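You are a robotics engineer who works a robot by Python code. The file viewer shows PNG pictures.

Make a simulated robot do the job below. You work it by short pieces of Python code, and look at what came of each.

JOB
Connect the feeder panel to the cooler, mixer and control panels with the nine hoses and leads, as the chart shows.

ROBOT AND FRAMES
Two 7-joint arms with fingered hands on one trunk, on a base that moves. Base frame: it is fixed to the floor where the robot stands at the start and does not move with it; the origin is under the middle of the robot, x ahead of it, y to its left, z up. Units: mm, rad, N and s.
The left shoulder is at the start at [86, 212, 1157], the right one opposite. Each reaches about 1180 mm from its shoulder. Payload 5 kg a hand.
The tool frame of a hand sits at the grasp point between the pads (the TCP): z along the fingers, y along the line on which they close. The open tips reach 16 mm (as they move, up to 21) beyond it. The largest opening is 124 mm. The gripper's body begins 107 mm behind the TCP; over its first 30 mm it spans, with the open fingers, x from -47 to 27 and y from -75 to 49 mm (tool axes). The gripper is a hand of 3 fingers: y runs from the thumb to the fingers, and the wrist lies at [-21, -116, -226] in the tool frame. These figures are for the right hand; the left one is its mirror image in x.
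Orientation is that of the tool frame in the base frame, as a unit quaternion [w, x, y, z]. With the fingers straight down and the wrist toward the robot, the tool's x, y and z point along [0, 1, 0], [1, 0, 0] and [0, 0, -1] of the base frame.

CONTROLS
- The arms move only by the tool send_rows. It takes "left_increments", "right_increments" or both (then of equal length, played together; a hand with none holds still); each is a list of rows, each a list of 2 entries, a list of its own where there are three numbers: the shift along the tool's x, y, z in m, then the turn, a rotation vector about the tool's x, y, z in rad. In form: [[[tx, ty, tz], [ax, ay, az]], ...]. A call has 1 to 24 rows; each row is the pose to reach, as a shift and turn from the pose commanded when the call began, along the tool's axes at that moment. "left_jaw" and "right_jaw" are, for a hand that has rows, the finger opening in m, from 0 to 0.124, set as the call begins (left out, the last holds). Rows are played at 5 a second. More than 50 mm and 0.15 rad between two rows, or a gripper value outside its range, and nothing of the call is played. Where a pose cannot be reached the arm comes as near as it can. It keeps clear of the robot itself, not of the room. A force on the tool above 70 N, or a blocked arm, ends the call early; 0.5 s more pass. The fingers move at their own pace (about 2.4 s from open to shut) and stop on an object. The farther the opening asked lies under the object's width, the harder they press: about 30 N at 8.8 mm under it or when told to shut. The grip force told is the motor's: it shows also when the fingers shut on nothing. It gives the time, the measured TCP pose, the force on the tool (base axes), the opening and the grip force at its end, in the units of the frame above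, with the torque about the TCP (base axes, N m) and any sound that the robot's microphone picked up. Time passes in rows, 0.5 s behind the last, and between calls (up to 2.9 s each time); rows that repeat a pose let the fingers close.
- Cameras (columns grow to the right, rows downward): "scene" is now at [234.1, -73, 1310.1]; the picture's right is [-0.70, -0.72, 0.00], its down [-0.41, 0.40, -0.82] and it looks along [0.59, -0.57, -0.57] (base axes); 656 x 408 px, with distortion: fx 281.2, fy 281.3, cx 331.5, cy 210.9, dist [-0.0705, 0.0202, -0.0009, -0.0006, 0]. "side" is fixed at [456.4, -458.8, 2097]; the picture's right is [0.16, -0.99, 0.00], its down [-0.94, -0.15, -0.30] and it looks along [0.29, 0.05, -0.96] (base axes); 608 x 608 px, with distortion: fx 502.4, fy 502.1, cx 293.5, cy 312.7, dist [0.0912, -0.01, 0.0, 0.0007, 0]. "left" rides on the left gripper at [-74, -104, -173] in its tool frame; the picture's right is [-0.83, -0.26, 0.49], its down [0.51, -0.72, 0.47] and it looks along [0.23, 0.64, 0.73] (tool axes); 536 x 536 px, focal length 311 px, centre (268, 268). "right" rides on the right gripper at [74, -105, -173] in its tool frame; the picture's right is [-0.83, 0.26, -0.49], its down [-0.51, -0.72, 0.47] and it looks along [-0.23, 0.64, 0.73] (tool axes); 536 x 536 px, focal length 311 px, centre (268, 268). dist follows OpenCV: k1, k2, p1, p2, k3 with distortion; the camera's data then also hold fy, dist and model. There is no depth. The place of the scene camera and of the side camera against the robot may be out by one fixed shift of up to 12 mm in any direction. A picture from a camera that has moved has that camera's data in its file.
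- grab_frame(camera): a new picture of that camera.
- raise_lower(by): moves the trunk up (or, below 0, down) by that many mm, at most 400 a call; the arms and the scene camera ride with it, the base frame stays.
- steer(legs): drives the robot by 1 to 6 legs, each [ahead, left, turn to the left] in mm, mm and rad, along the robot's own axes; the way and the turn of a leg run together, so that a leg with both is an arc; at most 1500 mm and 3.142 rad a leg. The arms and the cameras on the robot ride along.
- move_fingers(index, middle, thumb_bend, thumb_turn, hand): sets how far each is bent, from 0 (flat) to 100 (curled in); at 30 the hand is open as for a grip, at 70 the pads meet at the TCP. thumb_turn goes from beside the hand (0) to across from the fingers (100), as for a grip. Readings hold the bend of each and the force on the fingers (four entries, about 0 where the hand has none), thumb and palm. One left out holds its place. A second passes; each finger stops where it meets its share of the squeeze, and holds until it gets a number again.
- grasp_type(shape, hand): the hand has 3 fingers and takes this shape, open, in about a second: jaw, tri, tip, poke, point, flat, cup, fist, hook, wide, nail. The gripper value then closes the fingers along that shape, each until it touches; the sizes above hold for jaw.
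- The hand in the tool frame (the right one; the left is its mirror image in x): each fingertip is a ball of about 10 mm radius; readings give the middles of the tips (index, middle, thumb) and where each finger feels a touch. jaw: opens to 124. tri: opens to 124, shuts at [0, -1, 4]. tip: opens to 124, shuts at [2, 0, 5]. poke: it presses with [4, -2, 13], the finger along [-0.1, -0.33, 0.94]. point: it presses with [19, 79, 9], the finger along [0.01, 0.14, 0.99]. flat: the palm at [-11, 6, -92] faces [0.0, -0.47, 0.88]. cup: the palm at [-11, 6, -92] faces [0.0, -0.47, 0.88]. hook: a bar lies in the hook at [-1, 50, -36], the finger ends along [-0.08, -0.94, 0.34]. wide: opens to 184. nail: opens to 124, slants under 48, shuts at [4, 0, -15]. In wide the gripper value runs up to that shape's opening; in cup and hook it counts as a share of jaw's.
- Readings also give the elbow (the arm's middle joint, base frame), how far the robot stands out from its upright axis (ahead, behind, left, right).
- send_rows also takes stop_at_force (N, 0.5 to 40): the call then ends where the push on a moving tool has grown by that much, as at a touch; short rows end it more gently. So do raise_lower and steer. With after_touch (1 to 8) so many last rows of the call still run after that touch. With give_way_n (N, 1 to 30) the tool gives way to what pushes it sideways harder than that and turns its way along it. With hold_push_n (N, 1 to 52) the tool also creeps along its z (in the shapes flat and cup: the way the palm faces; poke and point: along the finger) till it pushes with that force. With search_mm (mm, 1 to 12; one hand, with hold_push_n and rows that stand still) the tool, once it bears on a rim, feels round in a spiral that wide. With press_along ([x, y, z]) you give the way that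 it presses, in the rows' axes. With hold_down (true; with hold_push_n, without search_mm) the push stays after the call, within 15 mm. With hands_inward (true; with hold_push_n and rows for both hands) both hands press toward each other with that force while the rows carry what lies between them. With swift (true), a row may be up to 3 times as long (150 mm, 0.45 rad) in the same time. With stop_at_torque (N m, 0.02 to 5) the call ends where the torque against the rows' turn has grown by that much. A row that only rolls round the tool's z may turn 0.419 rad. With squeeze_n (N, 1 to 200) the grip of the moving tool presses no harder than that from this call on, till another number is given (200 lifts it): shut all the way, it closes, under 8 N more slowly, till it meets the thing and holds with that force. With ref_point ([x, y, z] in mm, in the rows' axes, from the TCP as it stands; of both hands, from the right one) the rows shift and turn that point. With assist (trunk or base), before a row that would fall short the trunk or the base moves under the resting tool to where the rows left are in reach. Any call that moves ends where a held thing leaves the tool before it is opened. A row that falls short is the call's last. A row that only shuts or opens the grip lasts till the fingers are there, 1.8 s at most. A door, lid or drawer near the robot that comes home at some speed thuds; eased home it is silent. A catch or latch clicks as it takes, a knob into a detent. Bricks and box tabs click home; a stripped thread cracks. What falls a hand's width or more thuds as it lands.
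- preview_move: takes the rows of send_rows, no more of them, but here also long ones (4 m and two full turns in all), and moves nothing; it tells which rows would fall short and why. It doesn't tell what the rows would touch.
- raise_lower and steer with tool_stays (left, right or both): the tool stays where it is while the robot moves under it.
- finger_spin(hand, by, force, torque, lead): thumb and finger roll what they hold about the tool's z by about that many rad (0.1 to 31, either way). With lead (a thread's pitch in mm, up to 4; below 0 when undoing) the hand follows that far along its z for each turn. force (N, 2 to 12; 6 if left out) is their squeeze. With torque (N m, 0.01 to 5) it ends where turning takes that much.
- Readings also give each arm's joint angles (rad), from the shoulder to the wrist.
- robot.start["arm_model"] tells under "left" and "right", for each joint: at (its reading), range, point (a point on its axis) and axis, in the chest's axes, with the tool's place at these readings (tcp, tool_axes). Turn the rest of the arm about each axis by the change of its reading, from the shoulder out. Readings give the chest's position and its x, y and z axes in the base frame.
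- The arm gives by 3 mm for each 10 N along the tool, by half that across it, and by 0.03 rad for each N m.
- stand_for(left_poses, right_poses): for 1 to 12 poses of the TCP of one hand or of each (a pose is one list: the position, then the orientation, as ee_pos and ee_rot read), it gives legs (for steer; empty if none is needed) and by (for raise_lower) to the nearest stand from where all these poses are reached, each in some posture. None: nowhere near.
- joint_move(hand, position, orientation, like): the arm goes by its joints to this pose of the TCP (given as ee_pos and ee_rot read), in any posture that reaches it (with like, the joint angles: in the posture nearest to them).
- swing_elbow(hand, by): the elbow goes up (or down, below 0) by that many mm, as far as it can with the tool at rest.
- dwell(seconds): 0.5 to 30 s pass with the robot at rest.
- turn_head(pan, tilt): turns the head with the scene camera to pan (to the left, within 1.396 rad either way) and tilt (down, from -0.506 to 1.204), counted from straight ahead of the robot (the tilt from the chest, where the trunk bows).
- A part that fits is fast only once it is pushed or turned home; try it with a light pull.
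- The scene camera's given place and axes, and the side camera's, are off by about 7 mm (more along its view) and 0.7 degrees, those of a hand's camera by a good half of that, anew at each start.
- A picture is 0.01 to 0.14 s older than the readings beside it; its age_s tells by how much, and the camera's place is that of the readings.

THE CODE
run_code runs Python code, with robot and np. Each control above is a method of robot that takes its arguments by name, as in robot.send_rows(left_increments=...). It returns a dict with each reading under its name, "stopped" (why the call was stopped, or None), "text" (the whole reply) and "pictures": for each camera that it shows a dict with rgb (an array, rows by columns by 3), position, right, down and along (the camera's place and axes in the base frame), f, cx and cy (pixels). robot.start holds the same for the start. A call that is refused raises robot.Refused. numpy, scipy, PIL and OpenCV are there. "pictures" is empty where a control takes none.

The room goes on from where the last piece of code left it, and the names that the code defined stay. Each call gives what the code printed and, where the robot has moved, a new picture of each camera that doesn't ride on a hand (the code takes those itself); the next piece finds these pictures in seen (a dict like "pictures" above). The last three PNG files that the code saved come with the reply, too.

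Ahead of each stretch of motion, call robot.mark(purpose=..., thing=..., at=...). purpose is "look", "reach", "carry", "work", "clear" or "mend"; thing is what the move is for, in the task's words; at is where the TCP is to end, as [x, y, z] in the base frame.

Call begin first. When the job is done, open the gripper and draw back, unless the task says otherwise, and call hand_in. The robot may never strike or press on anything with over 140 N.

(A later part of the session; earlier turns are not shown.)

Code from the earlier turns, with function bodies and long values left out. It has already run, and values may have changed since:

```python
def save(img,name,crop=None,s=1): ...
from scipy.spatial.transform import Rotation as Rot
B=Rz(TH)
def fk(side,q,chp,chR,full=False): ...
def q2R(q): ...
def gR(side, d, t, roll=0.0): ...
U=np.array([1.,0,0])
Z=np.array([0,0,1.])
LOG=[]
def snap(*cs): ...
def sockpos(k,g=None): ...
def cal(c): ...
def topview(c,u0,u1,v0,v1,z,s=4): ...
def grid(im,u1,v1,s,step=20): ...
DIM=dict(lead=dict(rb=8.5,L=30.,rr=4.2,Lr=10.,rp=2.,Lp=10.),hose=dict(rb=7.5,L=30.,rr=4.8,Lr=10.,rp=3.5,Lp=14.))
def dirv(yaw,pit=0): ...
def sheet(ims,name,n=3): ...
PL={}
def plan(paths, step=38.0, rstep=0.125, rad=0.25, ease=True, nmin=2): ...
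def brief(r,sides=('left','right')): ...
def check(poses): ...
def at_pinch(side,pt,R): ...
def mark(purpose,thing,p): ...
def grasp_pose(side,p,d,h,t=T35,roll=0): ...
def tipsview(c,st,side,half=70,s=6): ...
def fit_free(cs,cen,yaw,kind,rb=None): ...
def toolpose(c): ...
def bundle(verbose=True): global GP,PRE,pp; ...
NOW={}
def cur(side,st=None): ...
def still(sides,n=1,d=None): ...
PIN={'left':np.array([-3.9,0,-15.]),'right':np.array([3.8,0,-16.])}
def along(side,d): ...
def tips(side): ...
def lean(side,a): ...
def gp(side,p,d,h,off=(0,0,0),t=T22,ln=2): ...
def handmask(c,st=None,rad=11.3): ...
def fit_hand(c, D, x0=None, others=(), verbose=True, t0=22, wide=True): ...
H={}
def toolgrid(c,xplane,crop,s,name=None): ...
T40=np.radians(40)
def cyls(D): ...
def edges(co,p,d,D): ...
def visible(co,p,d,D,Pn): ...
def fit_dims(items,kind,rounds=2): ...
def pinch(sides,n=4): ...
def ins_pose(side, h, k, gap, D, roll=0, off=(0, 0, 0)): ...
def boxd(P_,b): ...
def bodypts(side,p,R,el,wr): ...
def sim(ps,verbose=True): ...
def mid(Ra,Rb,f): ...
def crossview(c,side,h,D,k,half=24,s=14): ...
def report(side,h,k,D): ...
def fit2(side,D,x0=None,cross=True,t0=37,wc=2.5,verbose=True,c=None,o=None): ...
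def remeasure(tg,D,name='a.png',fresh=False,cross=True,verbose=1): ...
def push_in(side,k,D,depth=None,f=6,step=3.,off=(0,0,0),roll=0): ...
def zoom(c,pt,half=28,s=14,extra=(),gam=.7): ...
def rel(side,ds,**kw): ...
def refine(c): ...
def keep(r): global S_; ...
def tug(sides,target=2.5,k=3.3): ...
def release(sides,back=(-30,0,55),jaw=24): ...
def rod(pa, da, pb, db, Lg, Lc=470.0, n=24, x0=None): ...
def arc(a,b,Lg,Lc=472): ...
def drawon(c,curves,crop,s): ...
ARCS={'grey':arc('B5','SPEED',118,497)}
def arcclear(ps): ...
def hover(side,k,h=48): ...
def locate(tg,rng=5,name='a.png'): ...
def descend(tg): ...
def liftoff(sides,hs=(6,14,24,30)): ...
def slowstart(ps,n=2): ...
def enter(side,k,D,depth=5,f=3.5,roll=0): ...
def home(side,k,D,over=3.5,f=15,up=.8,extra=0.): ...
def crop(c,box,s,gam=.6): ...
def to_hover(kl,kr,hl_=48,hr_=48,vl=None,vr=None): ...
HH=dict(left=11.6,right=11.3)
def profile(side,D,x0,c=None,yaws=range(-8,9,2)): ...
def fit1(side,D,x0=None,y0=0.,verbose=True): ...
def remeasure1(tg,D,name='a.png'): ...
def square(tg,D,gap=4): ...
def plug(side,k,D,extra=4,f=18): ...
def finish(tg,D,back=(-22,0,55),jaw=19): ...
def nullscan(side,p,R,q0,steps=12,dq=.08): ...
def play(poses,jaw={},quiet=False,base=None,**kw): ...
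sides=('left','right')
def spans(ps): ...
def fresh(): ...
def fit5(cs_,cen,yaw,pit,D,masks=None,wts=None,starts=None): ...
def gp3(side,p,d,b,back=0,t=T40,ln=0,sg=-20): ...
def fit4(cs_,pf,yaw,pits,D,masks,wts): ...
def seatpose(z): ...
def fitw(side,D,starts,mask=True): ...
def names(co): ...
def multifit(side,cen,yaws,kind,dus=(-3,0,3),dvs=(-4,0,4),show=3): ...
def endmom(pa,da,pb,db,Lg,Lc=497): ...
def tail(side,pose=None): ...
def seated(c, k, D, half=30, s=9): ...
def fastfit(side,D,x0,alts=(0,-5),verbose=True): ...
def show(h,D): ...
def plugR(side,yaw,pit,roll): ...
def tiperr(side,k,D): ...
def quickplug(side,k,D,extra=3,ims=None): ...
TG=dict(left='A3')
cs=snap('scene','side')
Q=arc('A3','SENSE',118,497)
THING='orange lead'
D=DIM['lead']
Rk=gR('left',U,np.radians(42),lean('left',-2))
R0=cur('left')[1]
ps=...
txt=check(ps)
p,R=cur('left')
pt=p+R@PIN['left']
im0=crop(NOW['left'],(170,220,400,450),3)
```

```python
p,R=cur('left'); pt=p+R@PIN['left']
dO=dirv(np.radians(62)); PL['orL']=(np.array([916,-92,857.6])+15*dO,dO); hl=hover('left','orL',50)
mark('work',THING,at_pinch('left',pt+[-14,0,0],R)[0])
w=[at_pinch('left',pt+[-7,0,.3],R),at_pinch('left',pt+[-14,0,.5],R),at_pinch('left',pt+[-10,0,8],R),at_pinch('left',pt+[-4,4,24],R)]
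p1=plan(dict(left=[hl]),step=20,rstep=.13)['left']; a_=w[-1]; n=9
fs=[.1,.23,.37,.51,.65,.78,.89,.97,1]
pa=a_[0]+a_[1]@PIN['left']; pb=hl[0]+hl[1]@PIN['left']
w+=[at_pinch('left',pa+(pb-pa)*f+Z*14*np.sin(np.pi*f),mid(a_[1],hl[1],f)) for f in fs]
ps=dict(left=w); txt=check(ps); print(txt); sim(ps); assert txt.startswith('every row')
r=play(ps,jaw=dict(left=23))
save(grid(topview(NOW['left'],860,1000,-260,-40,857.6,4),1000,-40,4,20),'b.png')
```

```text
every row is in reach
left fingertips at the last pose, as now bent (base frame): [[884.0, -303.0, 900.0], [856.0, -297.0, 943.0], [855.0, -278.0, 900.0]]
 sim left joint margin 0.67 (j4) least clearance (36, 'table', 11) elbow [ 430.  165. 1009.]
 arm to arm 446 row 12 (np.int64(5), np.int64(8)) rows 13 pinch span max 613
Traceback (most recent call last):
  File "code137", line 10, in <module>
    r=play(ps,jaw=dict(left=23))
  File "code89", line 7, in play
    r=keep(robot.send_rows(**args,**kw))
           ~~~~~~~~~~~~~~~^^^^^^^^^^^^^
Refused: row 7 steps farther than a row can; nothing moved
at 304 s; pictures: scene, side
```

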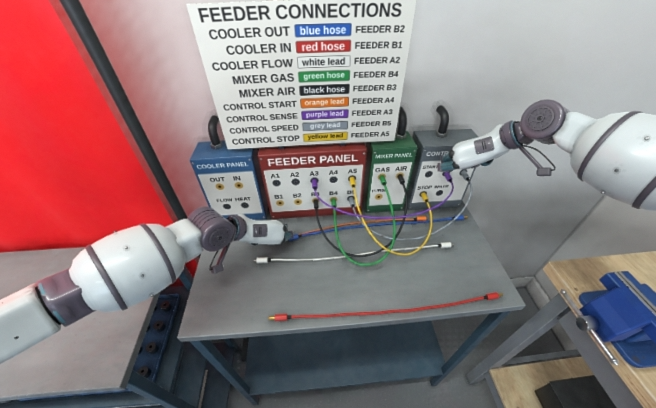

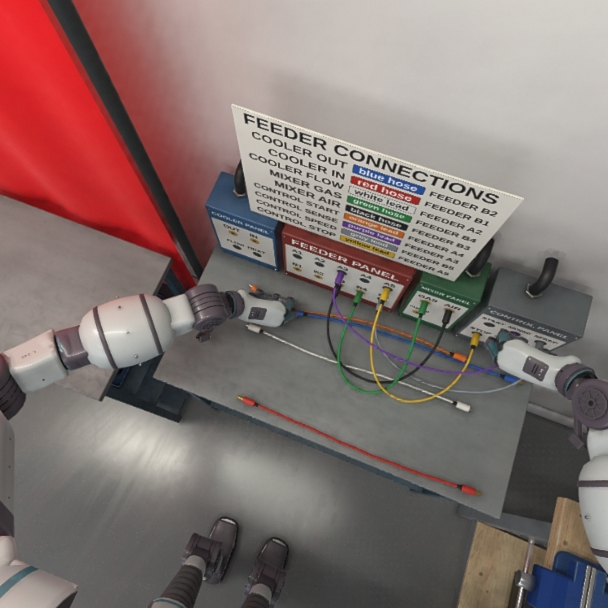

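```python
fs=[.09,.2,.32,.44,.56,.68,.8,.9,.97,1]
w=w[:4]+[at_pinch('left',pa+(pb-pa)*f+Z*14*np.sin(np.pi*f),mid(a_[1],hl[1],f)) for f in fs]
r=play(dict(left=w),jaw=dict(left=23))
save(grid(topview(NOW['left'],860,1000,-260,-40,857.6,4),1000,-40,4,20),'b.png')
```

```text
t 307.7 stopped None {}
  >> left joints allow a turn about the tool's z of: [3.84, -3.491]
  left pinch [910.68 -96.8  899.29] F [-0.49 -0.11  0.1 ] gap 22.8 grip 0.1 ff [0.1, 0.0, 0.0, 0.0, 0.1, 0.1] elb [ 430.  163. 1006.] q [ 0.75  0.55 -0.81  1.81 -0.06 -1.25  0.16]
at 308 s; pictures: scene, side, b.png
```

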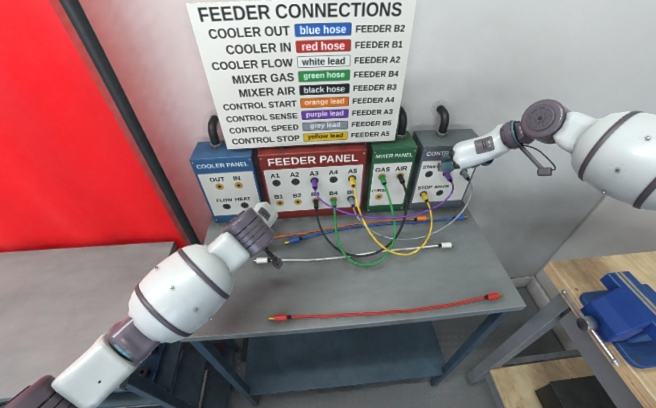

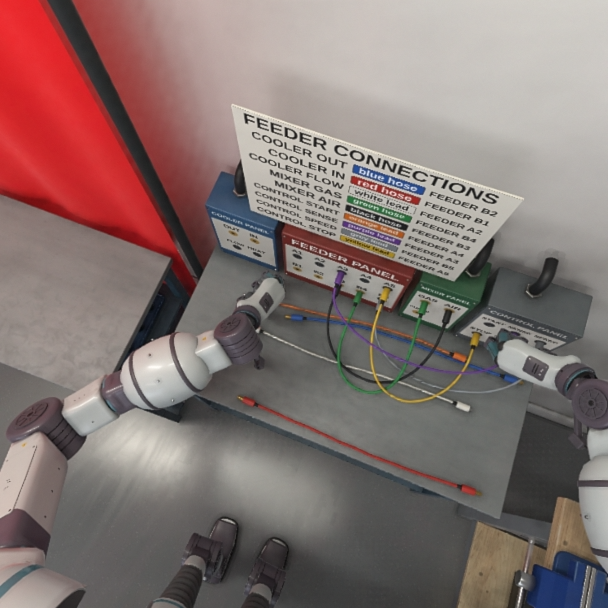

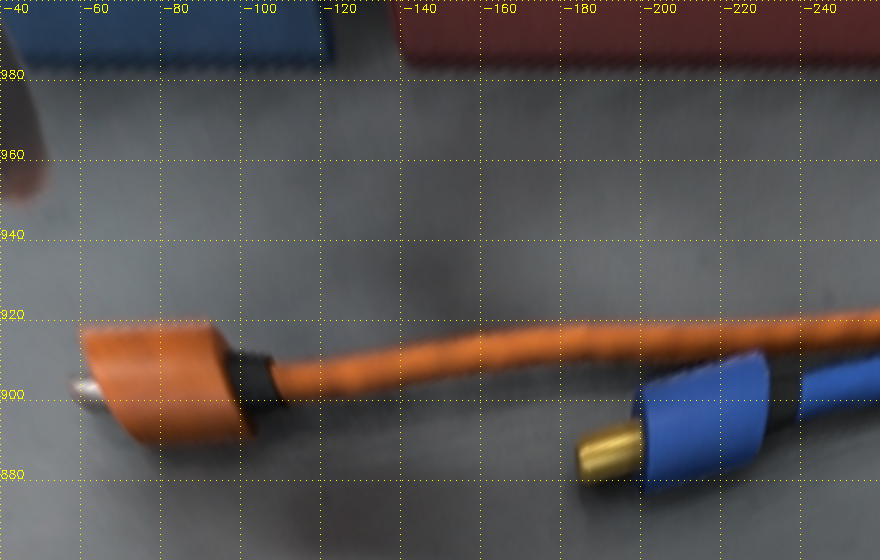

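```python
uq=multifit('left',(903,-82),(84,92),'lead',dus=(-2,1),dvs=(-3,2),show=2); PL['orL']=(uq[0][1],uq[0][2])
PL['blL']=(np.array([890,-200,857.4]),dirv(np.radians(105))); locate(dict(left='blL'),name='b.png')
```

```text
4.80 [902.68 -84.5  857.6 ] yaw 94.3 s -27.9 lat -7.1
blL [ 895.18 -214.24  857.4 ] yaw 106.8 moved [1.3  0.25] score 4.56
at 308 s; pictures: a.png, b.png
```

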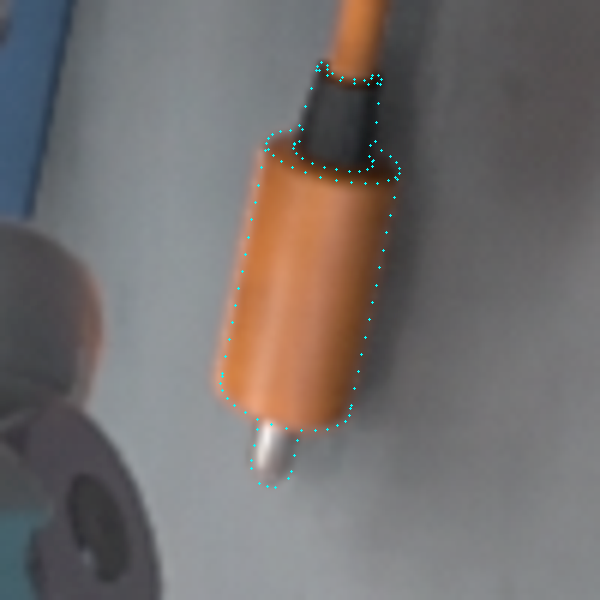

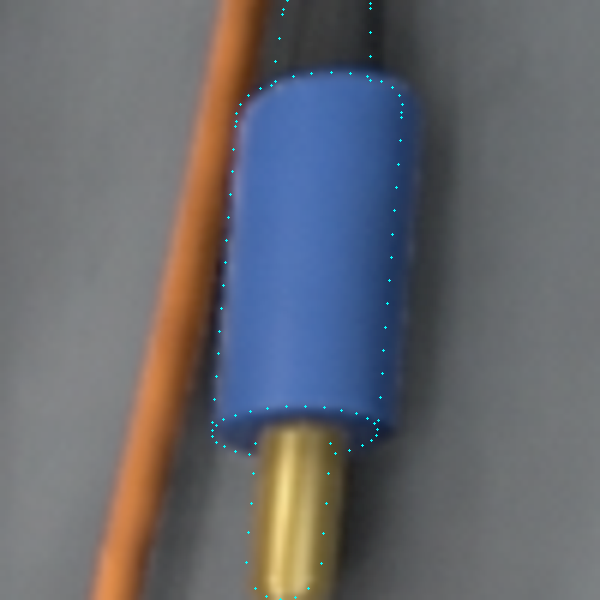

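```python
SG=-22.0
dO=dirv(np.radians(93)); PL['orL']=(PL['orL'][0]+np.array([.4,0,0]),dO)
gl=gp('left',*PL['orL'],HH['left'],t=T40,ln=4)
psd=plan(dict(left=[gp('left',*PL['orL'],HH['left']+19,t=T40,ln=4),gl]),step=11,rstep=.11,rad=.2); print(check(psd)); sim(psd)
for yw,vv in((-80,-155),(-76,-155),(-85,-155)):
    dR=dirv(np.radians(yw)); PL['orR']=(np.array([906,vv,857.6])+15*dR,dR); hr=hover('right','orR',52); Rr=cur('right')[1]
    w=dict(right=[at_pinch('right',(905,-600,1090),mid(Rr,hr[1],.12)),at_pinch('right',(880,-350,1085),mid(Rr,hr[1],.55)),at_pinch('right',(900,-165,985),mid(Rr,hr[1],.97)),hr,gp('right',*PL['orR'],HH['right'],t=T40,ln=4)])
    p_=plan(w,step=40,rstep=.13,rad=.3); print(yw,check(p_).split('\n')[0]); sim(p_); arcclear(p_)
```

```text
every row is in reach
left fingertips at the last pose, as now bent (base frame): [[885.0, -287.0, 862.0], [855.0, -297.0, 905.0], [842.0, -280.0, 862.0]]
 sim left joint margin 0.38 (j6) least clearance (29, 'table', 11) elbow [447.  70. 970.]
 arm to arm 369 row 5 (np.int64(5), np.int64(8)) rows 8 pinch span max 631
-80 right hand would fall short: row 13, 14, 15, 16, 17, 18, 19 (row 13: the arm would meet the other arm; short by 30.0 mm and 0.087 rad; the last pose is in reach with the trunk moved by -50.0 mm; with assist the robot looks for a place from which the rows are in reach)
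 sim right joint margin 0.19 (j6) least clearance (27, 'table', 11) elbow [ 595. -465. 1083.]
 arm to arm -97 row 16 (np.int64(5), np.int64(4)) rows 19 pinch span max 596
 arcs right {}
-76 right hand would fall short: row 13, 14, 15, 16, 17, 18, 19 (row 13: the arm would meet the other arm; short by 23.0 mm and 0.07 rad; the last pose is in reach with the trunk moved by -50.0 mm; with assist the robot looks for a place from which the rows are in reach)
 sim right joint margin 0.24 (j6) least clearance (27, 'table', 11) elbow [ 594. -478. 1081.]
 arm to arm -86 row 16 (np.int64(5), np.int64(4)) rows 19 pinch span max 596
 arcs right {}
-85 right hand would fall short: row 13, 14, 15, 16, 17, 18, 19 (row 13: the arm would meet the other arm; short by 39.0 mm and 0.122 rad; the last pose is in reach with the trunk moved by -50.0 mm; with assist the robot looks for a place from which the rows are in reach)
 sim right joint margin 0.14 (j6) least clearance (27, 'table', 11) elbow [ 596. -448. 1086.]
 arm to arm -110 row 16 (np.int64(5), np.int64(4)) rows 19 pinch span max 596
 arcs right {}
at 308 s; pictures: scene, side
```

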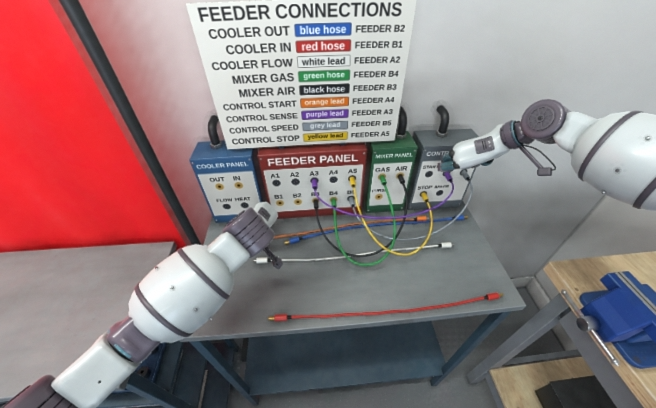

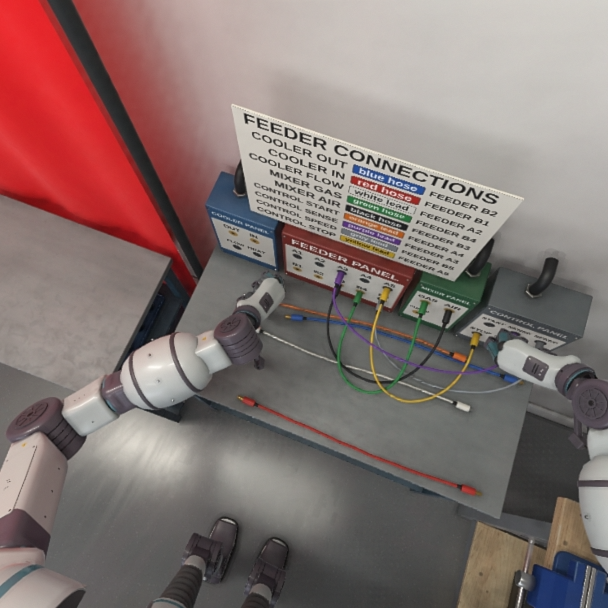

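```python
def lift2(sides,hs=(3,7,11,14),inward=.1):
    w={}
    for s_ in sides:
        p,R=cur(s_); pt=p+R@PIN[s_]; d=R@np.array([(-1 if s_=='right' else 1)*np.cos(T40),0,np.sin(T40)]); d[2]=0; d/=np.linalg.norm(d); ax=np.cross(d,Z)
        w[s_]=[at_pinch(s_,pt+Z*h-d*inward*h,Rot.from_rotvec(ax*np.radians(max(0,h-3)*.75)).as_matrix()@R) for h in hs]
    return play(w)
X0=lambda:np.array([3.5,.6,4,np.radians(39)*20,0])
mark('reach',THING,gl[0])
r=play(psd,stop_at_force=5); tips('left')
p,R=cur('left')
if (p+R@PIN['left'])[2]<864.5:
    pinch(('left',),2)
    if S_['left_finger_gap']>5:
        mark('carry',THING,(815,378,882))
        lift2(('left',)); H['left']=fastfit('left',D,X0(),alts=(2,-3)); save(show(H['left'],D),'a.png')
```

```text
t 310.1 stopped None {}
  >> left joints allow a turn about the tool's z of: [3.84, -2.269]
  left pinch [903.46 -90.26 862.35] F [-0.24  0.15 -0.2 ] gap 22.8 grip 0.0 ff [0.1, 0.0, 0.1, 0.1, 0.0, 0.1] elb [446.  71. 974.] q [ 0.74  0.33 -0.78  1.61 -0.36 -1.61  0.46]
 tips left [array([924.62, -89.45, 862.13]), array([881.76, -91.3 , 861.83])] touch []
t 310.7 stopped None {}
  >> left joints allow a turn about the tool's z of: [3.84, -2.269]
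  left pinch [903.51 -90.55 861.92] F [0.49 0.11 1.4 ] gap 23.0 grip 0.1 ff [0.1, 0.1, 0.0, 0.0, 1.3, 0.0] elb [446.  71. 974.] q [ 0.74  0.33 -0.78  1.61 -0.36 -1.61  0.46]
 tips left [array([924.67, -89.75, 861.72]), array([881.12, -91.78, 862.78])] touch [None, None, array([890.05, -90.52, 849.56])]
t 312.2 stopped None {}
  >> left joints allow a turn about the tool's z of: [3.84, -2.269]
  left pinch [903.52 -90.8  861.86] F [0.95 0.82 3.7 ] gap 9.7 grip 4.9 ff [7.1, 0.0, 0.0, 0.0, 3.5, 0.0] elb [446.  69. 970.] q [ 0.74  0.33 -0.78  1.61 -0.37 -1.61  0.46]
 tips left [array([917.9 , -91.6 , 860.94]), array([885.88, -92.05, 862.28])] touch [array([911.46, -90.14, 854.53]), None, array([894.94, -92.28, 859.46])]
t 313.4 stopped None {}
  >> left joints allow a turn about the tool's z of: [3.316, -2.094]
  left pinch [901.69 -91.88 875.55] F [ 0.56 -0.7  -0.6 ] gap 8.9 grip 3.5 ff [3.5, 0.1, 0.0, 0.0, 3.4, 0.1] elb [461.  64. 978.] q [ 0.78  0.32 -0.84  1.59 -0.45 -1.67  0.41]
left s -23.4 y -0.1 below 3.8 slant 38.5 yaw -0.4 score 5.28
at 313 s; pictures: scene, side, a.png
```

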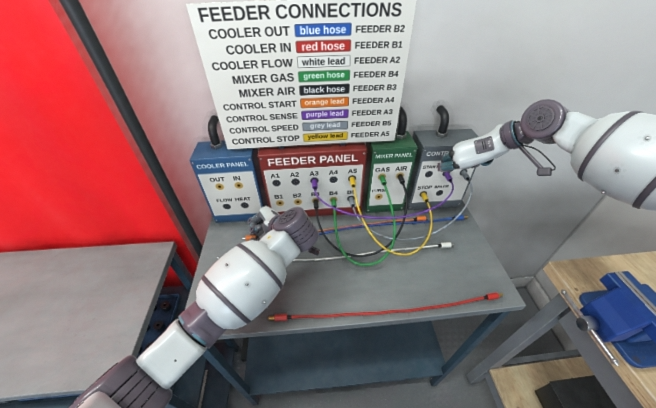

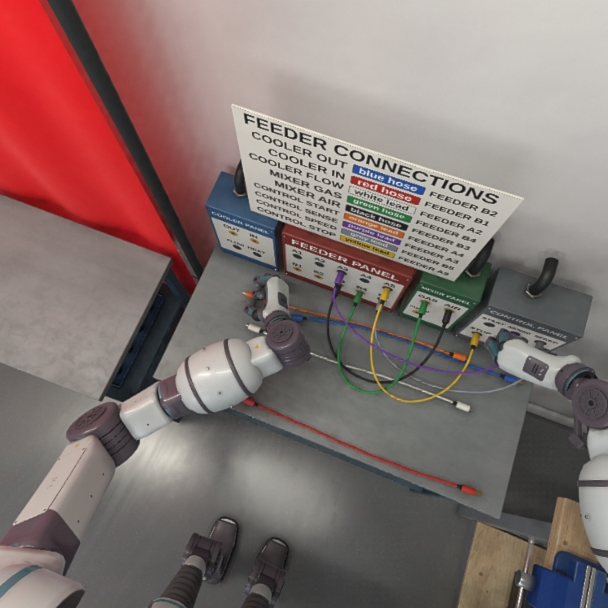

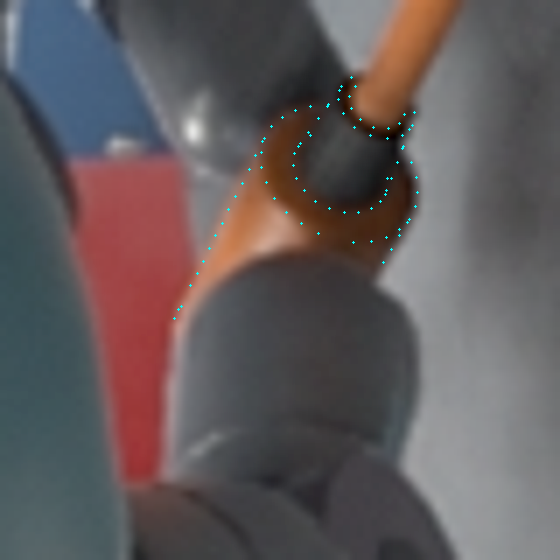

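```python
dR=dirv(np.radians(-83)); PL['orR']=(np.array([917,-155,857.6])+15*dR,dR); hr=hover('right','orR',52); Rr=cur('right')[1]
w=dict(left=[at_pinch('left',(893,55,881),plugR('left',93,13,2)),at_pinch('left',(878,215,882),plugR('left',95,14,0)),at_pinch('left',(857,350,882),plugR('left',97,14,0)),at_pinch('left',(853,380,882),plugR('left',97,14,0))],
       right=[at_pinch('right',(905,-590,1095),mid(Rr,hr[1],.12)),at_pinch('right',(885,-340,1090),mid(Rr,hr[1],.55)),at_pinch('right',(905,-165,985),mid(Rr,hr[1],.97)),hr])
ps=plan(w,step=40,rstep=.13,rad=.4); txt=check(ps); print(txt); sim(ps); arcclear(ps); assert txt.startswith('every row')
ps2=slowstart(ps,1); ps2['left'][0]=(cur('left')[0]+np.array([0,4,2]),cur('left')[1]); ps2['right'][0]=(cur('right')[0]+np.array([-3,3,5]),Rr)
mark('carry',THING,ps['left'][-1][0])
r=play(ps2,jaw=dict(left=0,right=23),squeeze_n=200)
H['left']=fastfit('left',D,H['left']['x']); save(show(H['left'],D),'a.png')
save(grid(topview(NOW['right'],840,1000,-260,-60,857.6,4),1000,-60,4,20),'b.png')
```

```text
every row is in reach
left fingertips at the last pose, as now bent (base frame): [[929.0, 185.0, 882.0], [909.0, 157.0, 927.0], [898.0, 188.0, 886.0]]
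right fingertips at the last pose, as now bent (base frame): [[885.0, -343.0, 900.0], [860.0, -326.0, 942.0], [844.0, -340.0, 900.0]]
 sim left joint margin 0.35 (j6) least clearance (18, 'pole', 8) elbow [ 327.  310. 1089.]
 sim right joint margin 0.17 (j6) least clearance (34, 'panel', 8) elbow [ 606. -457. 1104.]
 arm to arm 130 row 14 (np.int64(5), np.int64(9)) rows 18 pinch span max 666
 arcs left {}
 arcs right {}
t 317.6 stopped None {}
  >> left joints allow a turn about the tool's z of: [3.316, -2.967]
  >> right joints allow a turn about the tool's z of: [1.047, -2.094]
  left pinch [853.35 379.76 885.27] F [ 0.05  0.22 -0.1 ] gap 6.5 grip 13.5 ff [13.1, 0.1, 0.1, 0.0, 12.6, 0.1] elb [ 328.  309. 1088.] q [ 0.59  0.93 -0.55  1.55 -0.08 -1.23  0.32]
  right pinch [ 920.32 -144.97  902.72] F [0.84 0.39 0.  ] gap 22.0 grip 0.0 ff [0.1, 0.0, 0.1, 0.0, 0.0, 0.0] elb [ 604. -452. 1097.] q [ 1.2   0.01 -1.38  1.28  0.   -1.73  0.81]
left s -23.1 y 0.6 below 4.5 slant 36.9 yaw -0.9 score 5.65
at 318 s; pictures: scene, side, a.png, b.png
```

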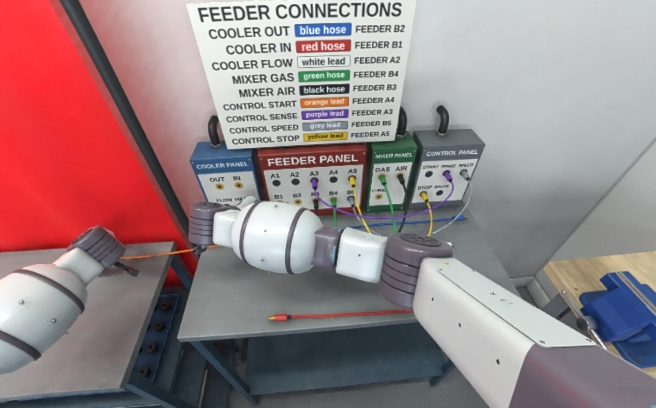

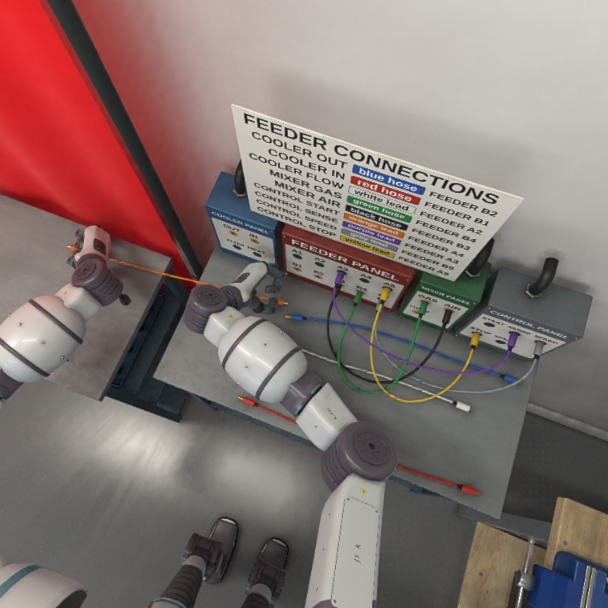

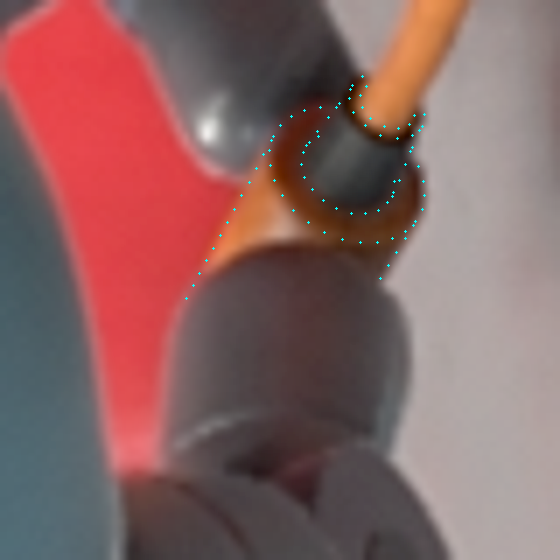

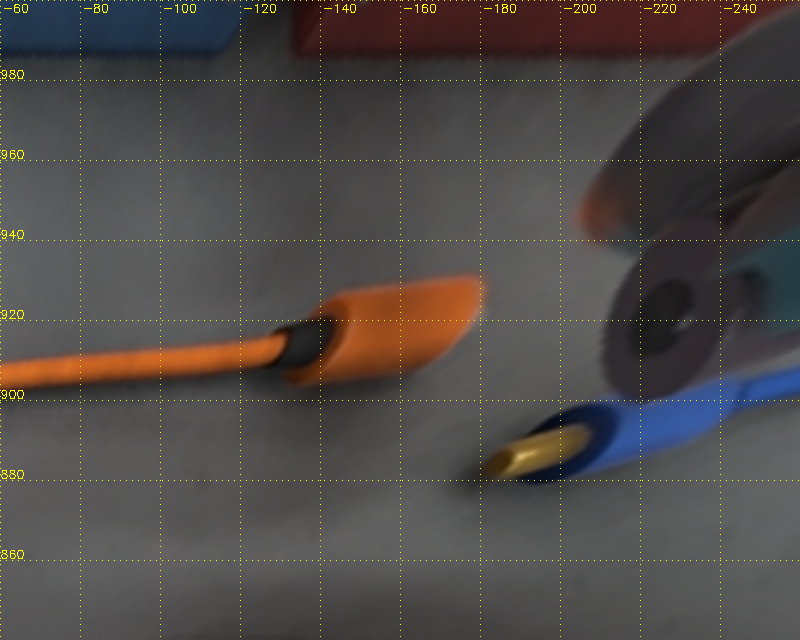

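```python
locate(dict(right='orR'),name='b.png')
assert np.linalg.norm((PL['orR'][0]-15*PL['orR'][1])[:2]-[917,-153])<7
mark('reach',THING,gp('right',*PL['orR'],HH['right'],t=T40,ln=4)[0])
r=descend(dict(right='orR')); tips('right')
p,R=cur('right')
if (p+R@PIN['right'])[2]<864.5:
    pinch(('right',),2)
    if S_['right_finger_gap']>5:
        mark('carry',THING,sockpos('START')-U*40)
        lift2(('right',),inward=.3); H['right']=fastfit('right',D,X0(),alts=(2,-3)); H['left']=fastfit('left',D,H['left']['x'])
        sheet([show(H[s_],D) for s_ in sides],'a.png')
```

```text
orR [ 916.41 -153.03  857.6 ] yaw -82.3 moved [-0.59  1.97] score 4.82
t 320.2 stopped stopped in row 6 (right hand): the force on the tool changed by as much as was asked; the commanded pose now lies on the row's line, as far along as the tool got {}
  >> right joints allow a turn about the tool's z of: [1.222, -2.094]
  >> stopped in row 6 (right hand): the force on the tool changed by as much as was asked; the commanded pose now lies on the row's line, as far along as the tool got
  right pinch [ 915.28 -148.76  862.19] F [ 0.01 -0.51  2.  ] gap 24.2 grip 0.1 ff [0.0, 0.0, 0.0, 0.1, 1.8, 0.0] elb [ 591. -456. 1084.] q [ 1.17  0.01 -1.41  1.25 -0.01 -1.68  0.84]
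 tips right [array([ 937.41, -145.93,  861.26]), array([ 893.54, -152.81,  861.32])] touch [None, None, array([ 900.23, -152.54,  848.7 ])]
t 320.8 stopped None {}
  >> right joints allow a turn about the tool's z of: [1.222, -2.094]
  right pinch [ 914.57 -148.84  862.4 ] F [-0.41  0.01  3.2 ] gap 24.2 grip 0.1 ff [0.0, 0.1, 0.0, 0.1, 2.9, 0.0] elb [ 593. -454. 1084.] q [ 1.17  0.01 -1.41  1.25 -0.01 -1.68  0.84]
 tips right [array([ 936.71, -146.01,  861.47]), array([ 892.83, -152.89,  861.52])] touch [None, None, array([ 900.87, -152.16,  849.01])]
t 322.5 stopped None {}
  >> right joints allow a turn about the tool's z of: [1.222, -2.094]
  right pinch [ 914.73 -148.42  862.1 ] F [-0.41  0.01  2.3 ] gap 9.7 grip 4.7 ff [6.5, 0.0, 0.0, 0.1, 3.8, 0.0] elb [ 597. -455. 1081.] q [ 1.17  0.01 -1.41  1.25 -0.01 -1.68  0.84]
 tips right [array([ 928.62, -145.15,  859.73]), array([ 897.34, -151.13,  862.84])] touch [array([ 922.3 , -148.1 ,  856.02]), None, array([ 906.05, -149.28,  859.25])]
t 324.3 stopped None {}
  >> right joints allow a turn about the tool's z of: [1.047, -2.094]
  right pinch [ 912.87 -144.8   874.71] F [ 0.35  0.28 -0.4 ] gap 9.3 grip 3.4 ff [2.4, 0.0, 0.0, 0.1, 2.4, 0.0] elb [ 597. -428. 1093.] q [ 1.19 -0.04 -1.46  1.19 -0.05 -1.75  0.78]
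right s -20.6 y 1.2 below 3.5 slant 36.7 yaw -0.1 score 5.13
left s -22.4 y 0.8 below 4.8 slant 37.1 yaw -0.8 score 5.50
at 324 s; pictures: scene, side, b.png, a.png
```

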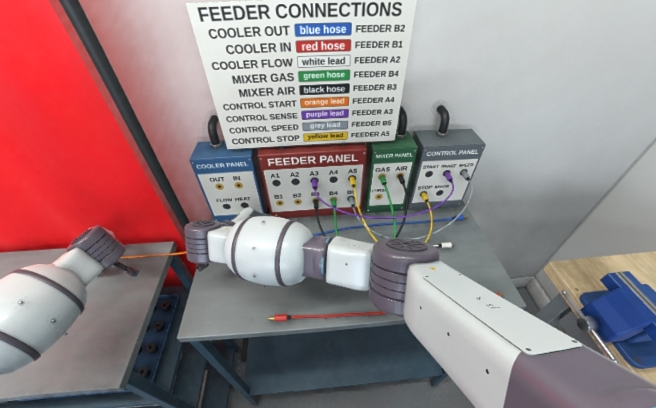

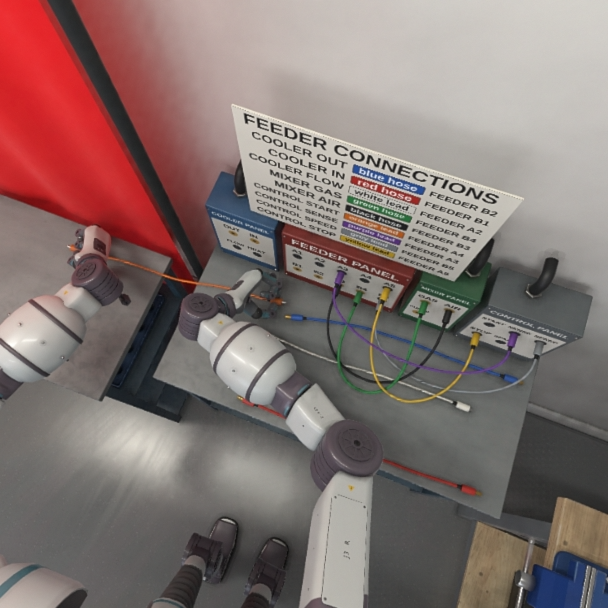

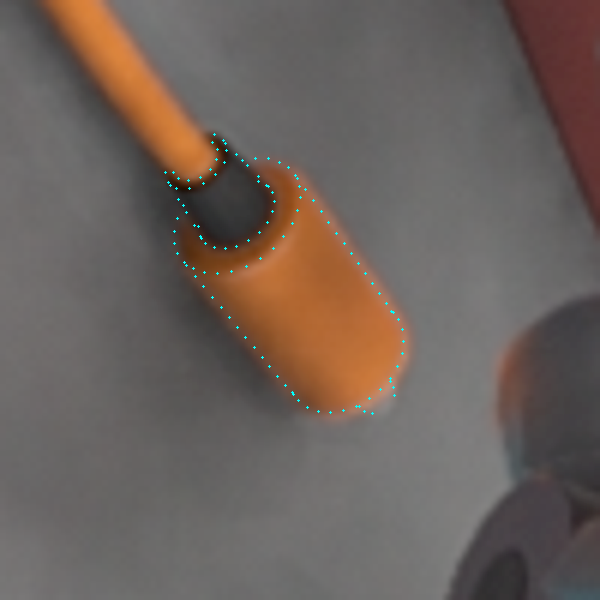

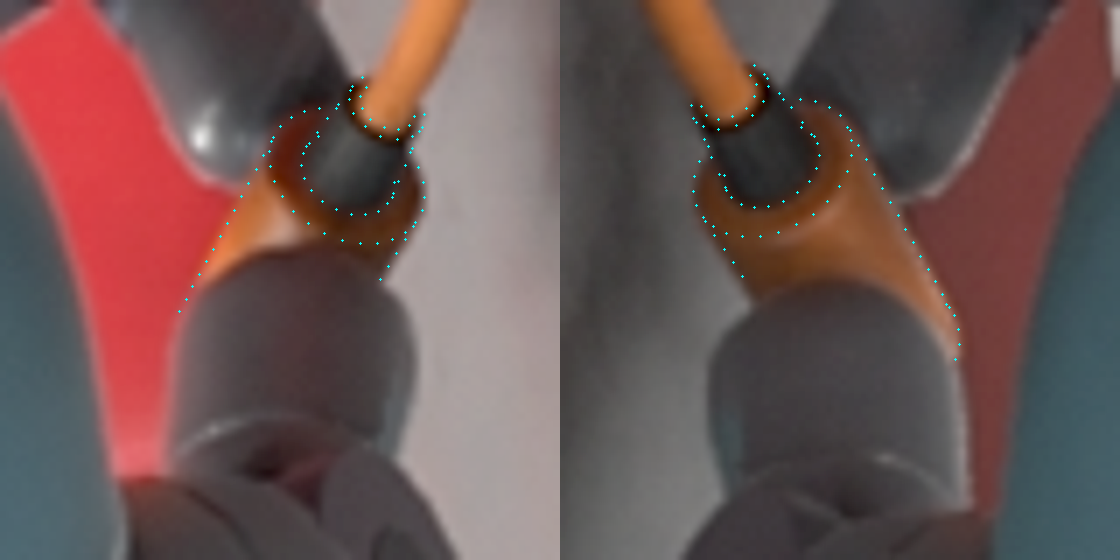

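```python
for l in LOG:
    if 'snap' in str(l.get('heard','')):
        out=[]
        for s_ in sides:
            R=B.T@q2R(l[s_+'_ee_rot']); pz=B.T@np.array(l[s_+'_ee_pos']); out.append((np.round(pz).tolist(),round(np.degrees(np.arcsin(R[2,1])),1),l[s_+'_finger forces']))
        print(l['t'],out)
def moms(pl,pr,Lg,x0=None):
    (a1,b1),(a2,b2)=tail('left',pl),tail('right',pr); Q=rod(a1,b1,a2,b2,Lg,497,x0=x0); out=[]
    for b_,t_,q_ in((b1,Q[1]-Q[0],pl),(b2,Q[-2]-Q[-1],pr)):
        t_=t_/np.linalg.norm(t_); k_=2*(t_-b_)/(497/24)*1000; y_=q_[1][:,1]; z_=q_[1][:,2]; dn=np.cross(y_,b_); dn*=np.sign(dn@z_)
        out+=[k_@dn,k_@y_]
    return np.array(out),Q
def momscan(ps,Lg,ev=3):
    n=len(ps['left'])
    for i in sorted(set(list(range(1,n,ev))+[n-1])):
        m_,Q=moms(ps['left'][i],ps['right'][i],Lg); print(i,'down/lat L %.1f %.1f  R %.1f %.1f'%tuple(m_),'apex',np.round(Q[12]),'span',round(np.linalg.norm(Q[0]-Q[-1])))
TG=dict(left='A4',right='START'); ROLL=dict(left=lean('left',-6),right=lean('right',-15))
el=ins_pose('left',H['left'],'A4',8,D,ROLL['left']); er=ins_pose('right',H['right'],'START',10,D,ROLL['right'])
w=dict(left=[at_pinch('left',(850,325,1000),plugR('left',90,36,0)),at_pinch('left',(860,70,1110),plugR('left',62,45,-8)),at_pinch('left',(895,-230,1105),plugR('left',28,42,-12)),at_pinch('left',(932,-335,1045),plugR('left',6,20,-8)),el],
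       right=[at_pinch('right',(885,-150,1000),plugR('right',-72,36,0)),at_pinch('right',(875,-345,1110),plugR('right',-55,45,-8)),at_pinch('right',(895,-575,1105),plugR('right',-26,42,-12)),at_pinch('right',(930,-632,1045),plugR('right',-6,20,-15)),er])
ps=plan(w,step=42,rstep=.125,rad=.4); txt=check(ps); print(txt); sim(ps); arcclear(ps); momscan(ps,118)
```

```text
91.3 [([970.0, -397.0, 916.0], np.float64(0.1), [12.3, 0.0, 0.1, 0.1, 12.0, 0.0]), ([988.0, -744.0, 1001.0], np.float64(-0.3), [24.5, 0.1, 0.1, 0.0, 29.2, 0.1])]
96.2 [([988.0, -401.0, 919.0], np.float64(-0.0), [28.0, 0.0, 0.1, 0.0, 29.7, 0.0]), ([988.0, -747.0, 1001.0], np.float64(-0.3), [23.5, 0.0, 0.0, 0.0, 27.0, 0.0])]
119.9 [([991.0, -289.0, 919.0], np.float64(-0.2), [26.3, 0.3, 0.0, 0.0, 29.7, 0.0]), ([954.0, -543.0, 998.0], np.float64(-0.1), [12.3, 0.0, 0.0, 0.1, 11.6, 0.1])]
123.7 [([991.0, -287.0, 919.0], np.float64(-0.3), [24.7, 0.4, 0.0, 0.0, 27.6, 0.0]), ([991.0, -543.0, 999.0], np.float64(0.2), [27.3, 0.1, 0.0, 0.0, 28.3, 0.1])]
147.7 [([985.0, -344.0, 920.0], np.float64(-6.1), [28.4, 0.1, 0.0, 0.0, 30.0, 0.0]), ([967.0, -488.0, 998.0], np.float64(-6.3), [12.4, 0.1, 0.0, 0.1, 12.0, 0.0])]
151.4 [([985.0, -344.0, 920.0], np.float64(-6.1), [28.3, 0.0, 0.0, 0.0, 28.8, 0.0]), ([987.0, -487.0, 997.0], np.float64(-6.2), [28.3, 0.1, 0.1, 0.0, 26.6, 0.0])]
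173.9 [([965.0, -399.0, 996.0], np.float64(0.2), [12.0, 0.1, 0.0, 0.1, 11.6, 0.0]), ([991.0, -633.0, 920.0], np.float64(-0.6), [26.8, 0.1, 0.0, 0.0, 28.5, 0.0])]
177.0 [([988.0, -401.0, 999.0], np.float64(-0.4), [27.9, 0.0, 0.0, 0.1, 29.1, 0.1]), ([991.0, -633.0, 920.0], np.float64(-0.6), [27.5, 0.1, 0.0, 0.0, 29.0, 0.0])]
261.8 [([905.0, -395.0, 1052.0], np.float64(0.1), [14.0, 0.1, 0.0, 0.0, 13.7, 0.0]), ([987.0, -691.0, 1000.0], np.float64(-6.0), [25.8, 0.0, 0.0, 0.0, 27.4, 0.0])]
293.2 [([986.0, -286.0, 996.0], np.float64(-27.2), [29.8, 0.0, 0.0, 0.1, 27.7, 0.1]), ([956.0, -691.0, 1051.0], np.float64(-6.2), [0.1, 0.1, 0.1, 0.0, 0.0, 0.0])]
every row is in reach
left fingertips at the last pose, as now bent (base frame): [[853.0, -552.0, 1006.0], [836.0, -539.0, 1063.0], [861.0, -525.0, 1012.0]]
right fingertips at the last pose, as now bent (base frame): [[797.0, -810.0, 1002.0], [781.0, -811.0, 1057.0], [792.0, -840.0, 1014.0]]
 sim left joint margin 0.39 (j4) least clearance (47, 'panel', 11) elbow [ 579.   94. 1115.]
 sim right joint margin -0.61 (j3) least clearance (45, 'panel', 8) elbow [ 585. -678. 1571.]
 arm to arm 2 row 5 (np.int64(5), np.int64(5)) rows 26 pinch span max 520
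 arcs left {'yellow': (7, 25, 13), 'purple': (9, 25, 12)}
 arcs right {'black': (29, 25, 13), 'purple': (16, 25, 12)}
1 down/lat L 0.9 0.1  R 1.4 1.6 apex [871. 106. 854.] span 475
4 down/lat L 0.5 1.0  R 0.6 3.2 apex [852.  45. 902.] span 444
7 down/lat L 1.4 2.6  R 1.5 3.7 apex [839. -53. 936.] span 419
10 down/lat L 2.1 3.8  R 2.1 4.3 apex [ 830. -157.  956.] span 395
13 down/lat L 3.7 4.6  R 3.7 4.9 apex [ 823. -264.  954.] span 370
16 down/lat L 4.8 5.4  R 4.8 5.6 apex [ 820. -368.  943.] span 345
19 down/lat L 8.0 5.8  R 7.5 6.5 apex [ 811. -446.  921.] span 316
22 down/lat L 10.8 6.4  R 9.9 7.9 apex [ 805. -484.  903.] span 297
25 down/lat L 12.5 7.1  R 11.2 9.1 apex [ 802. -489.  902.] span 293
at 324 s; pictures: scene, side
```

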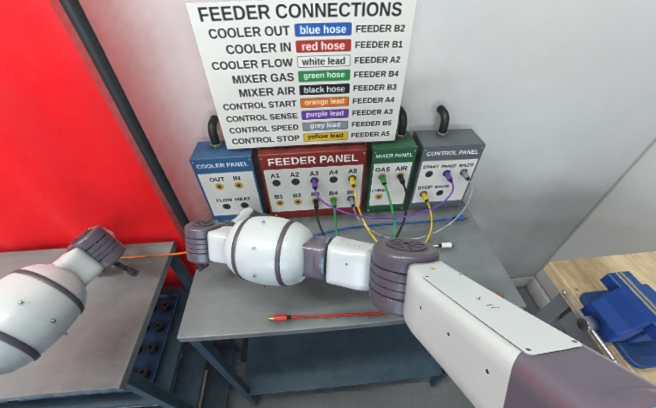

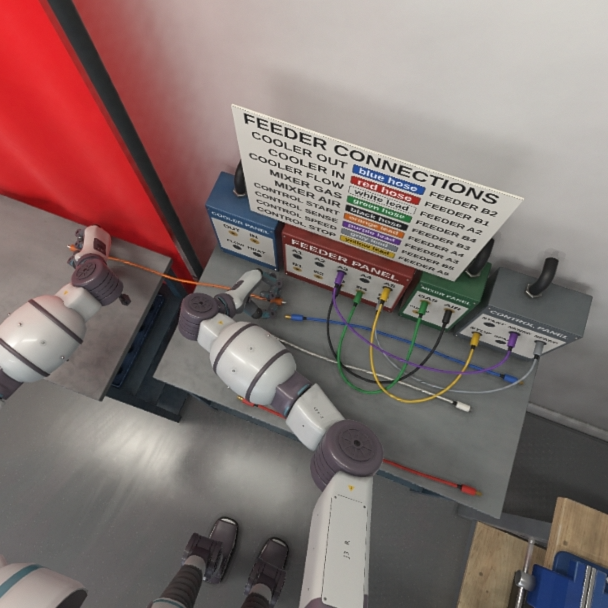

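```python
w=dict(left=[at_pinch('left',(845,330,1000),plugR('left',84,22,-4)),at_pinch('left',(850,85,1105),plugR('left',54,28,-12)),at_pinch('left',(890,-235,1100),plugR('left',24,30,-14)),at_pinch('left',(930,-335,1042),plugR('left',5,15,-8)),el],
       right=[at_pinch('right',(875,-160,1000),plugR('right',-66,18,-4)),at_pinch('right',(865,-355,1105),plugR('right',-46,24,-12)),at_pinch('right',(890,-580,1100),plugR('right',-22,28,-14)),at_pinch('right',(928,-632,1042),plugR('right',-5,15,-15)),er])
ps=plan(w,step=44,rstep=.125,rad=.4); txt=check(ps); print(txt); sim(ps); arcclear(ps); momscan(ps,118)
def qtrace(ps,side,ev=3):
    chp=B.T@np.array(S_['chest position']); chR=B.T@np.array(S_['chest axes']).T; q=np.array(S_[side+'_joint angles'],float)
    for i,(p,R) in enumerate(ps[side]):
        for it in range(6):
            tp,tR,pts,ax=fk(side,q,chp,chR,True)
            J=np.vstack([np.cross(ax,tp-pts).T,ax.T*300]); e=np.r_[p-tp,Rot.from_matrix(R@tR.T).as_rotvec()*300]
            q=q+J.T@np.linalg.solve(J@J.T+25*np.eye(6),e)
        if i%ev==0 or i==len(ps[side])-1: print(i,q,np.round(pts[3]))
qtrace(ps,'right')
```

```text
every row is in reach
left fingertips at the last pose, as now bent (base frame): [[853.0, -552.0, 1006.0], [836.0, -539.0, 1063.0], [861.0, -525.0, 1012.0]]
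right fingertips at the last pose, as now bent (base frame): [[797.0, -810.0, 1002.0], [781.0, -811.0, 1057.0], [792.0, -840.0, 1014.0]]
 sim left joint margin 0.35 (j4) least clearance (47, 'panel', 11) elbow [ 573.   86. 1102.]
 sim right joint margin 0.13 (j6) least clearance (47, 'panel', 11) elbow [ 462. -889. 1328.]
 arm to arm 97 row 3 (np.int64(5), np.int64(5)) rows 24 pinch span max 521
 arcs left {'yellow': (7, 23, 13), 'purple': (9, 23, 12)}
 arcs right {'black': (29, 23, 13), 'purple': (16, 23, 12)}
1 down/lat L 2.8 0.8  R 4.0 2.7 apex [859. 101. 868.] span 476
4 down/lat L 4.5 2.4  R 5.7 4.8 apex [825.  24. 924.] span 449
7 down/lat L 4.6 4.3  R 5.8 5.8 apex [805. -82. 962.] span 429
10 down/lat L 5.3 5.4  R 6.3 6.3 apex [ 793. -189.  975.] span 403
13 down/lat L 6.3 5.6  R 7.1 6.2 apex [ 790. -294.  965.] span 372
16 down/lat L 7.1 6.2  R 7.5 6.6 apex [ 793. -395.  949.] span 340
19 down/lat L 9.9 6.4  R 9.3 7.5 apex [ 796. -466.  919.] span 307
22 down/lat L 12.2 7.0  R 11.0 8.9 apex [ 801. -488.  903.] span 294
23 down/lat L 12.5 7.1  R 11.2 9.1 apex [ 802. -489.  902.] span 293
0 [ 1.22 -0.   -1.47  1.28 -0.03 -1.79  0.72] [ 604. -444. 1100.]
3 [ 1.33  0.15 -1.47  1.63  0.08 -1.87  0.45] [ 632. -519. 1147.]
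6 [ 1.4   0.37 -1.46  1.88  0.16 -1.83  0.29] [ 628. -623. 1185.]
9 [ 1.45  0.61 -1.45  2.05  0.23 -1.69  0.15] [ 595. -725. 1221.]
12 [ 1.45  0.86 -1.45  2.15  0.25 -1.39  0.02] [ 526. -823. 1248.]
15 [ 1.45  1.09 -1.47  2.15  0.27 -1.03 -0.11] [ 445. -893. 1276.]
18 [ 1.53  1.21 -1.56  1.99  0.64 -0.62 -0.49] [ 401. -921. 1305.]
21 [ 1.71  1.14 -1.76  1.72  1.48 -0.53 -1.24] [ 437. -904. 1331.]
23 [ 1.71  1.08 -1.76  1.6   1.71 -0.64 -1.43] [ 462. -889. 1328.]
at 324 s; pictures: scene, side
```

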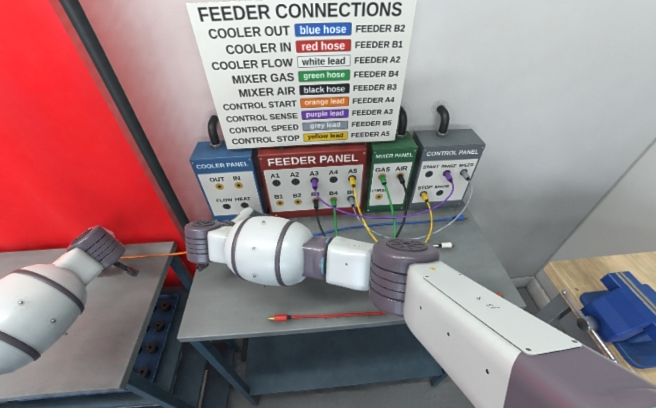

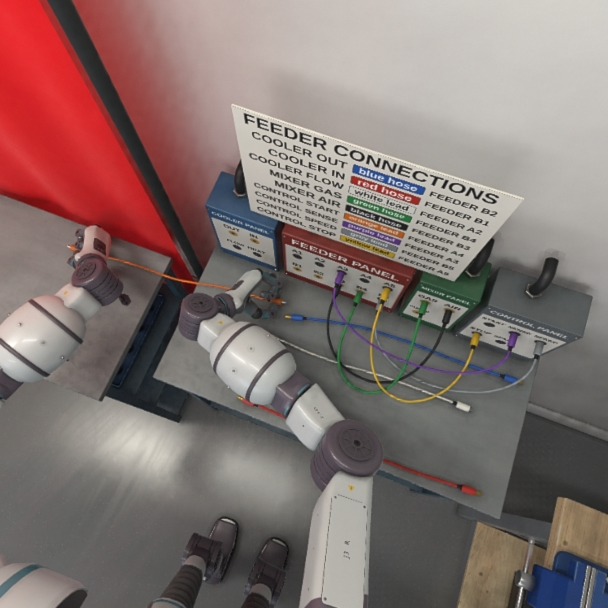

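```python
ps=plan(w,step=46.5,rstep=.135,rad=.4); print(len(ps['left']))
assert len(ps['left'])<=23
ps2=slowstart(ps,1)
for s_ in sides: ps2[s_][0]=(cur(s_)[0]+Z*3,cur(s_)[1])
mark('carry',THING,er[0])
r=play(ps2,jaw=dict(right=0),squeeze_n=200); ims=[]; ok1=ok2=None
if not r['stopped']:
    ok1=quickplug('left','A4',D,ims=ims); print('A4',ok1)
    if S_['left_finger_gap']>1.5: ok2=quickplug('right','START',D,ims=ims); print('START',ok2)
if ims: sheet([show(h_,D) for h_ in ims],'a.png',3)
save(np.hstack([NOW['left']['rgb'],NOW['right']['rgb']]),'c.png')
```

```text
22
t 329.4 stopped None {}
  >> left joints allow a turn about the tool's z of: [3.142, -3.665]
  >> right joints allow a turn about the tool's z of: [0.524, -2.967]
  left pinch [ 954.23 -344.47 1009.37] F [-0.19 -0.55  0.3 ] gap 5.3 grip 13.6 ff [15.9, 0.1, 0.0, 0.1, 16.3, 0.1] elb [ 574.   80. 1099.] q [ 1.15  0.36 -0.98  1.59  0.88 -1.06 -0.88]
  right pinch [ 952.53 -631.5  1008.56] F [-0.54 -0.32  0.3 ] gap 6.2 grip 13.2 ff [14.0, 0.1, 0.1, 0.0, 13.3, 0.0] elb [ 464. -887. 1320.] q [ 1.68  1.07 -1.71  1.59  1.69 -0.67 -1.43]
left s -22.7 y 0.0 below 7.5 slant 45.2 yaw 1.1 score 4.37
  left A4 tip-socket [-7.62  0.44 -6.4 ] yaw -1.0 pitch -8.4
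t 332.0 stopped stopped in row 9 (left hand): the force on the tool changed by as much as was asked; the commanded pose now lies on the row's line, as far along as the tool got {}
  >> left joints allow a turn about the tool's z of: [3.491, -4.189]
  >> stopped in row 9 (left hand): the force on the tool changed by as much as was asked; the commanded pose now lies on the row's line, as far along as the tool got
  left pinch [ 960.99 -346.2  1009.68] F [-0.76  0.65  0.3 ] gap 3.9 grip 24.1 ff [22.2, 0.0, 0.1, 0.0, 21.1, 0.0] elb [ 562.   88. 1088.] q [ 1.11  0.38 -0.99  1.64  0.73 -0.97 -0.86]
  left A4 tip-socket [ 0.71 -0.95 -1.31] yaw -0.4 pitch 0.1
left s -21.1 y 0.2 below 11.3 slant 38.5 yaw 0.5 score 4.03
  left A4 tip-socket [ 1.31 -0.56 -0.54] yaw -0.5 pitch 6.8
t 334.1 stopped stopped in row 6 (left hand): the held thing left the tool; the commanded pose is now the measured one {}
  >> left joints allow a turn about the tool's z of: [3.142, -3.84]
  >> stopped in row 6 (left hand): the held thing left the tool; the commanded pose is now the measured one
  left pinch [ 964.39 -344.92 1014.46] F [-0.2  -0.04 -0.4 ] gap 0.2 grip 23.2 ff [0.0, 0.0, 0.0, 0.0, 0.0, 0.0] elb [ 577.   79. 1102.] q [ 1.16  0.35 -0.98  1.58  0.84 -1.05 -0.86]
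  left A4 tip-socket [3.5  1.17 0.18] yaw 0.2 pitch -0.3
A4 False
at 334 s; pictures: scene, side, a.png, c.png
```

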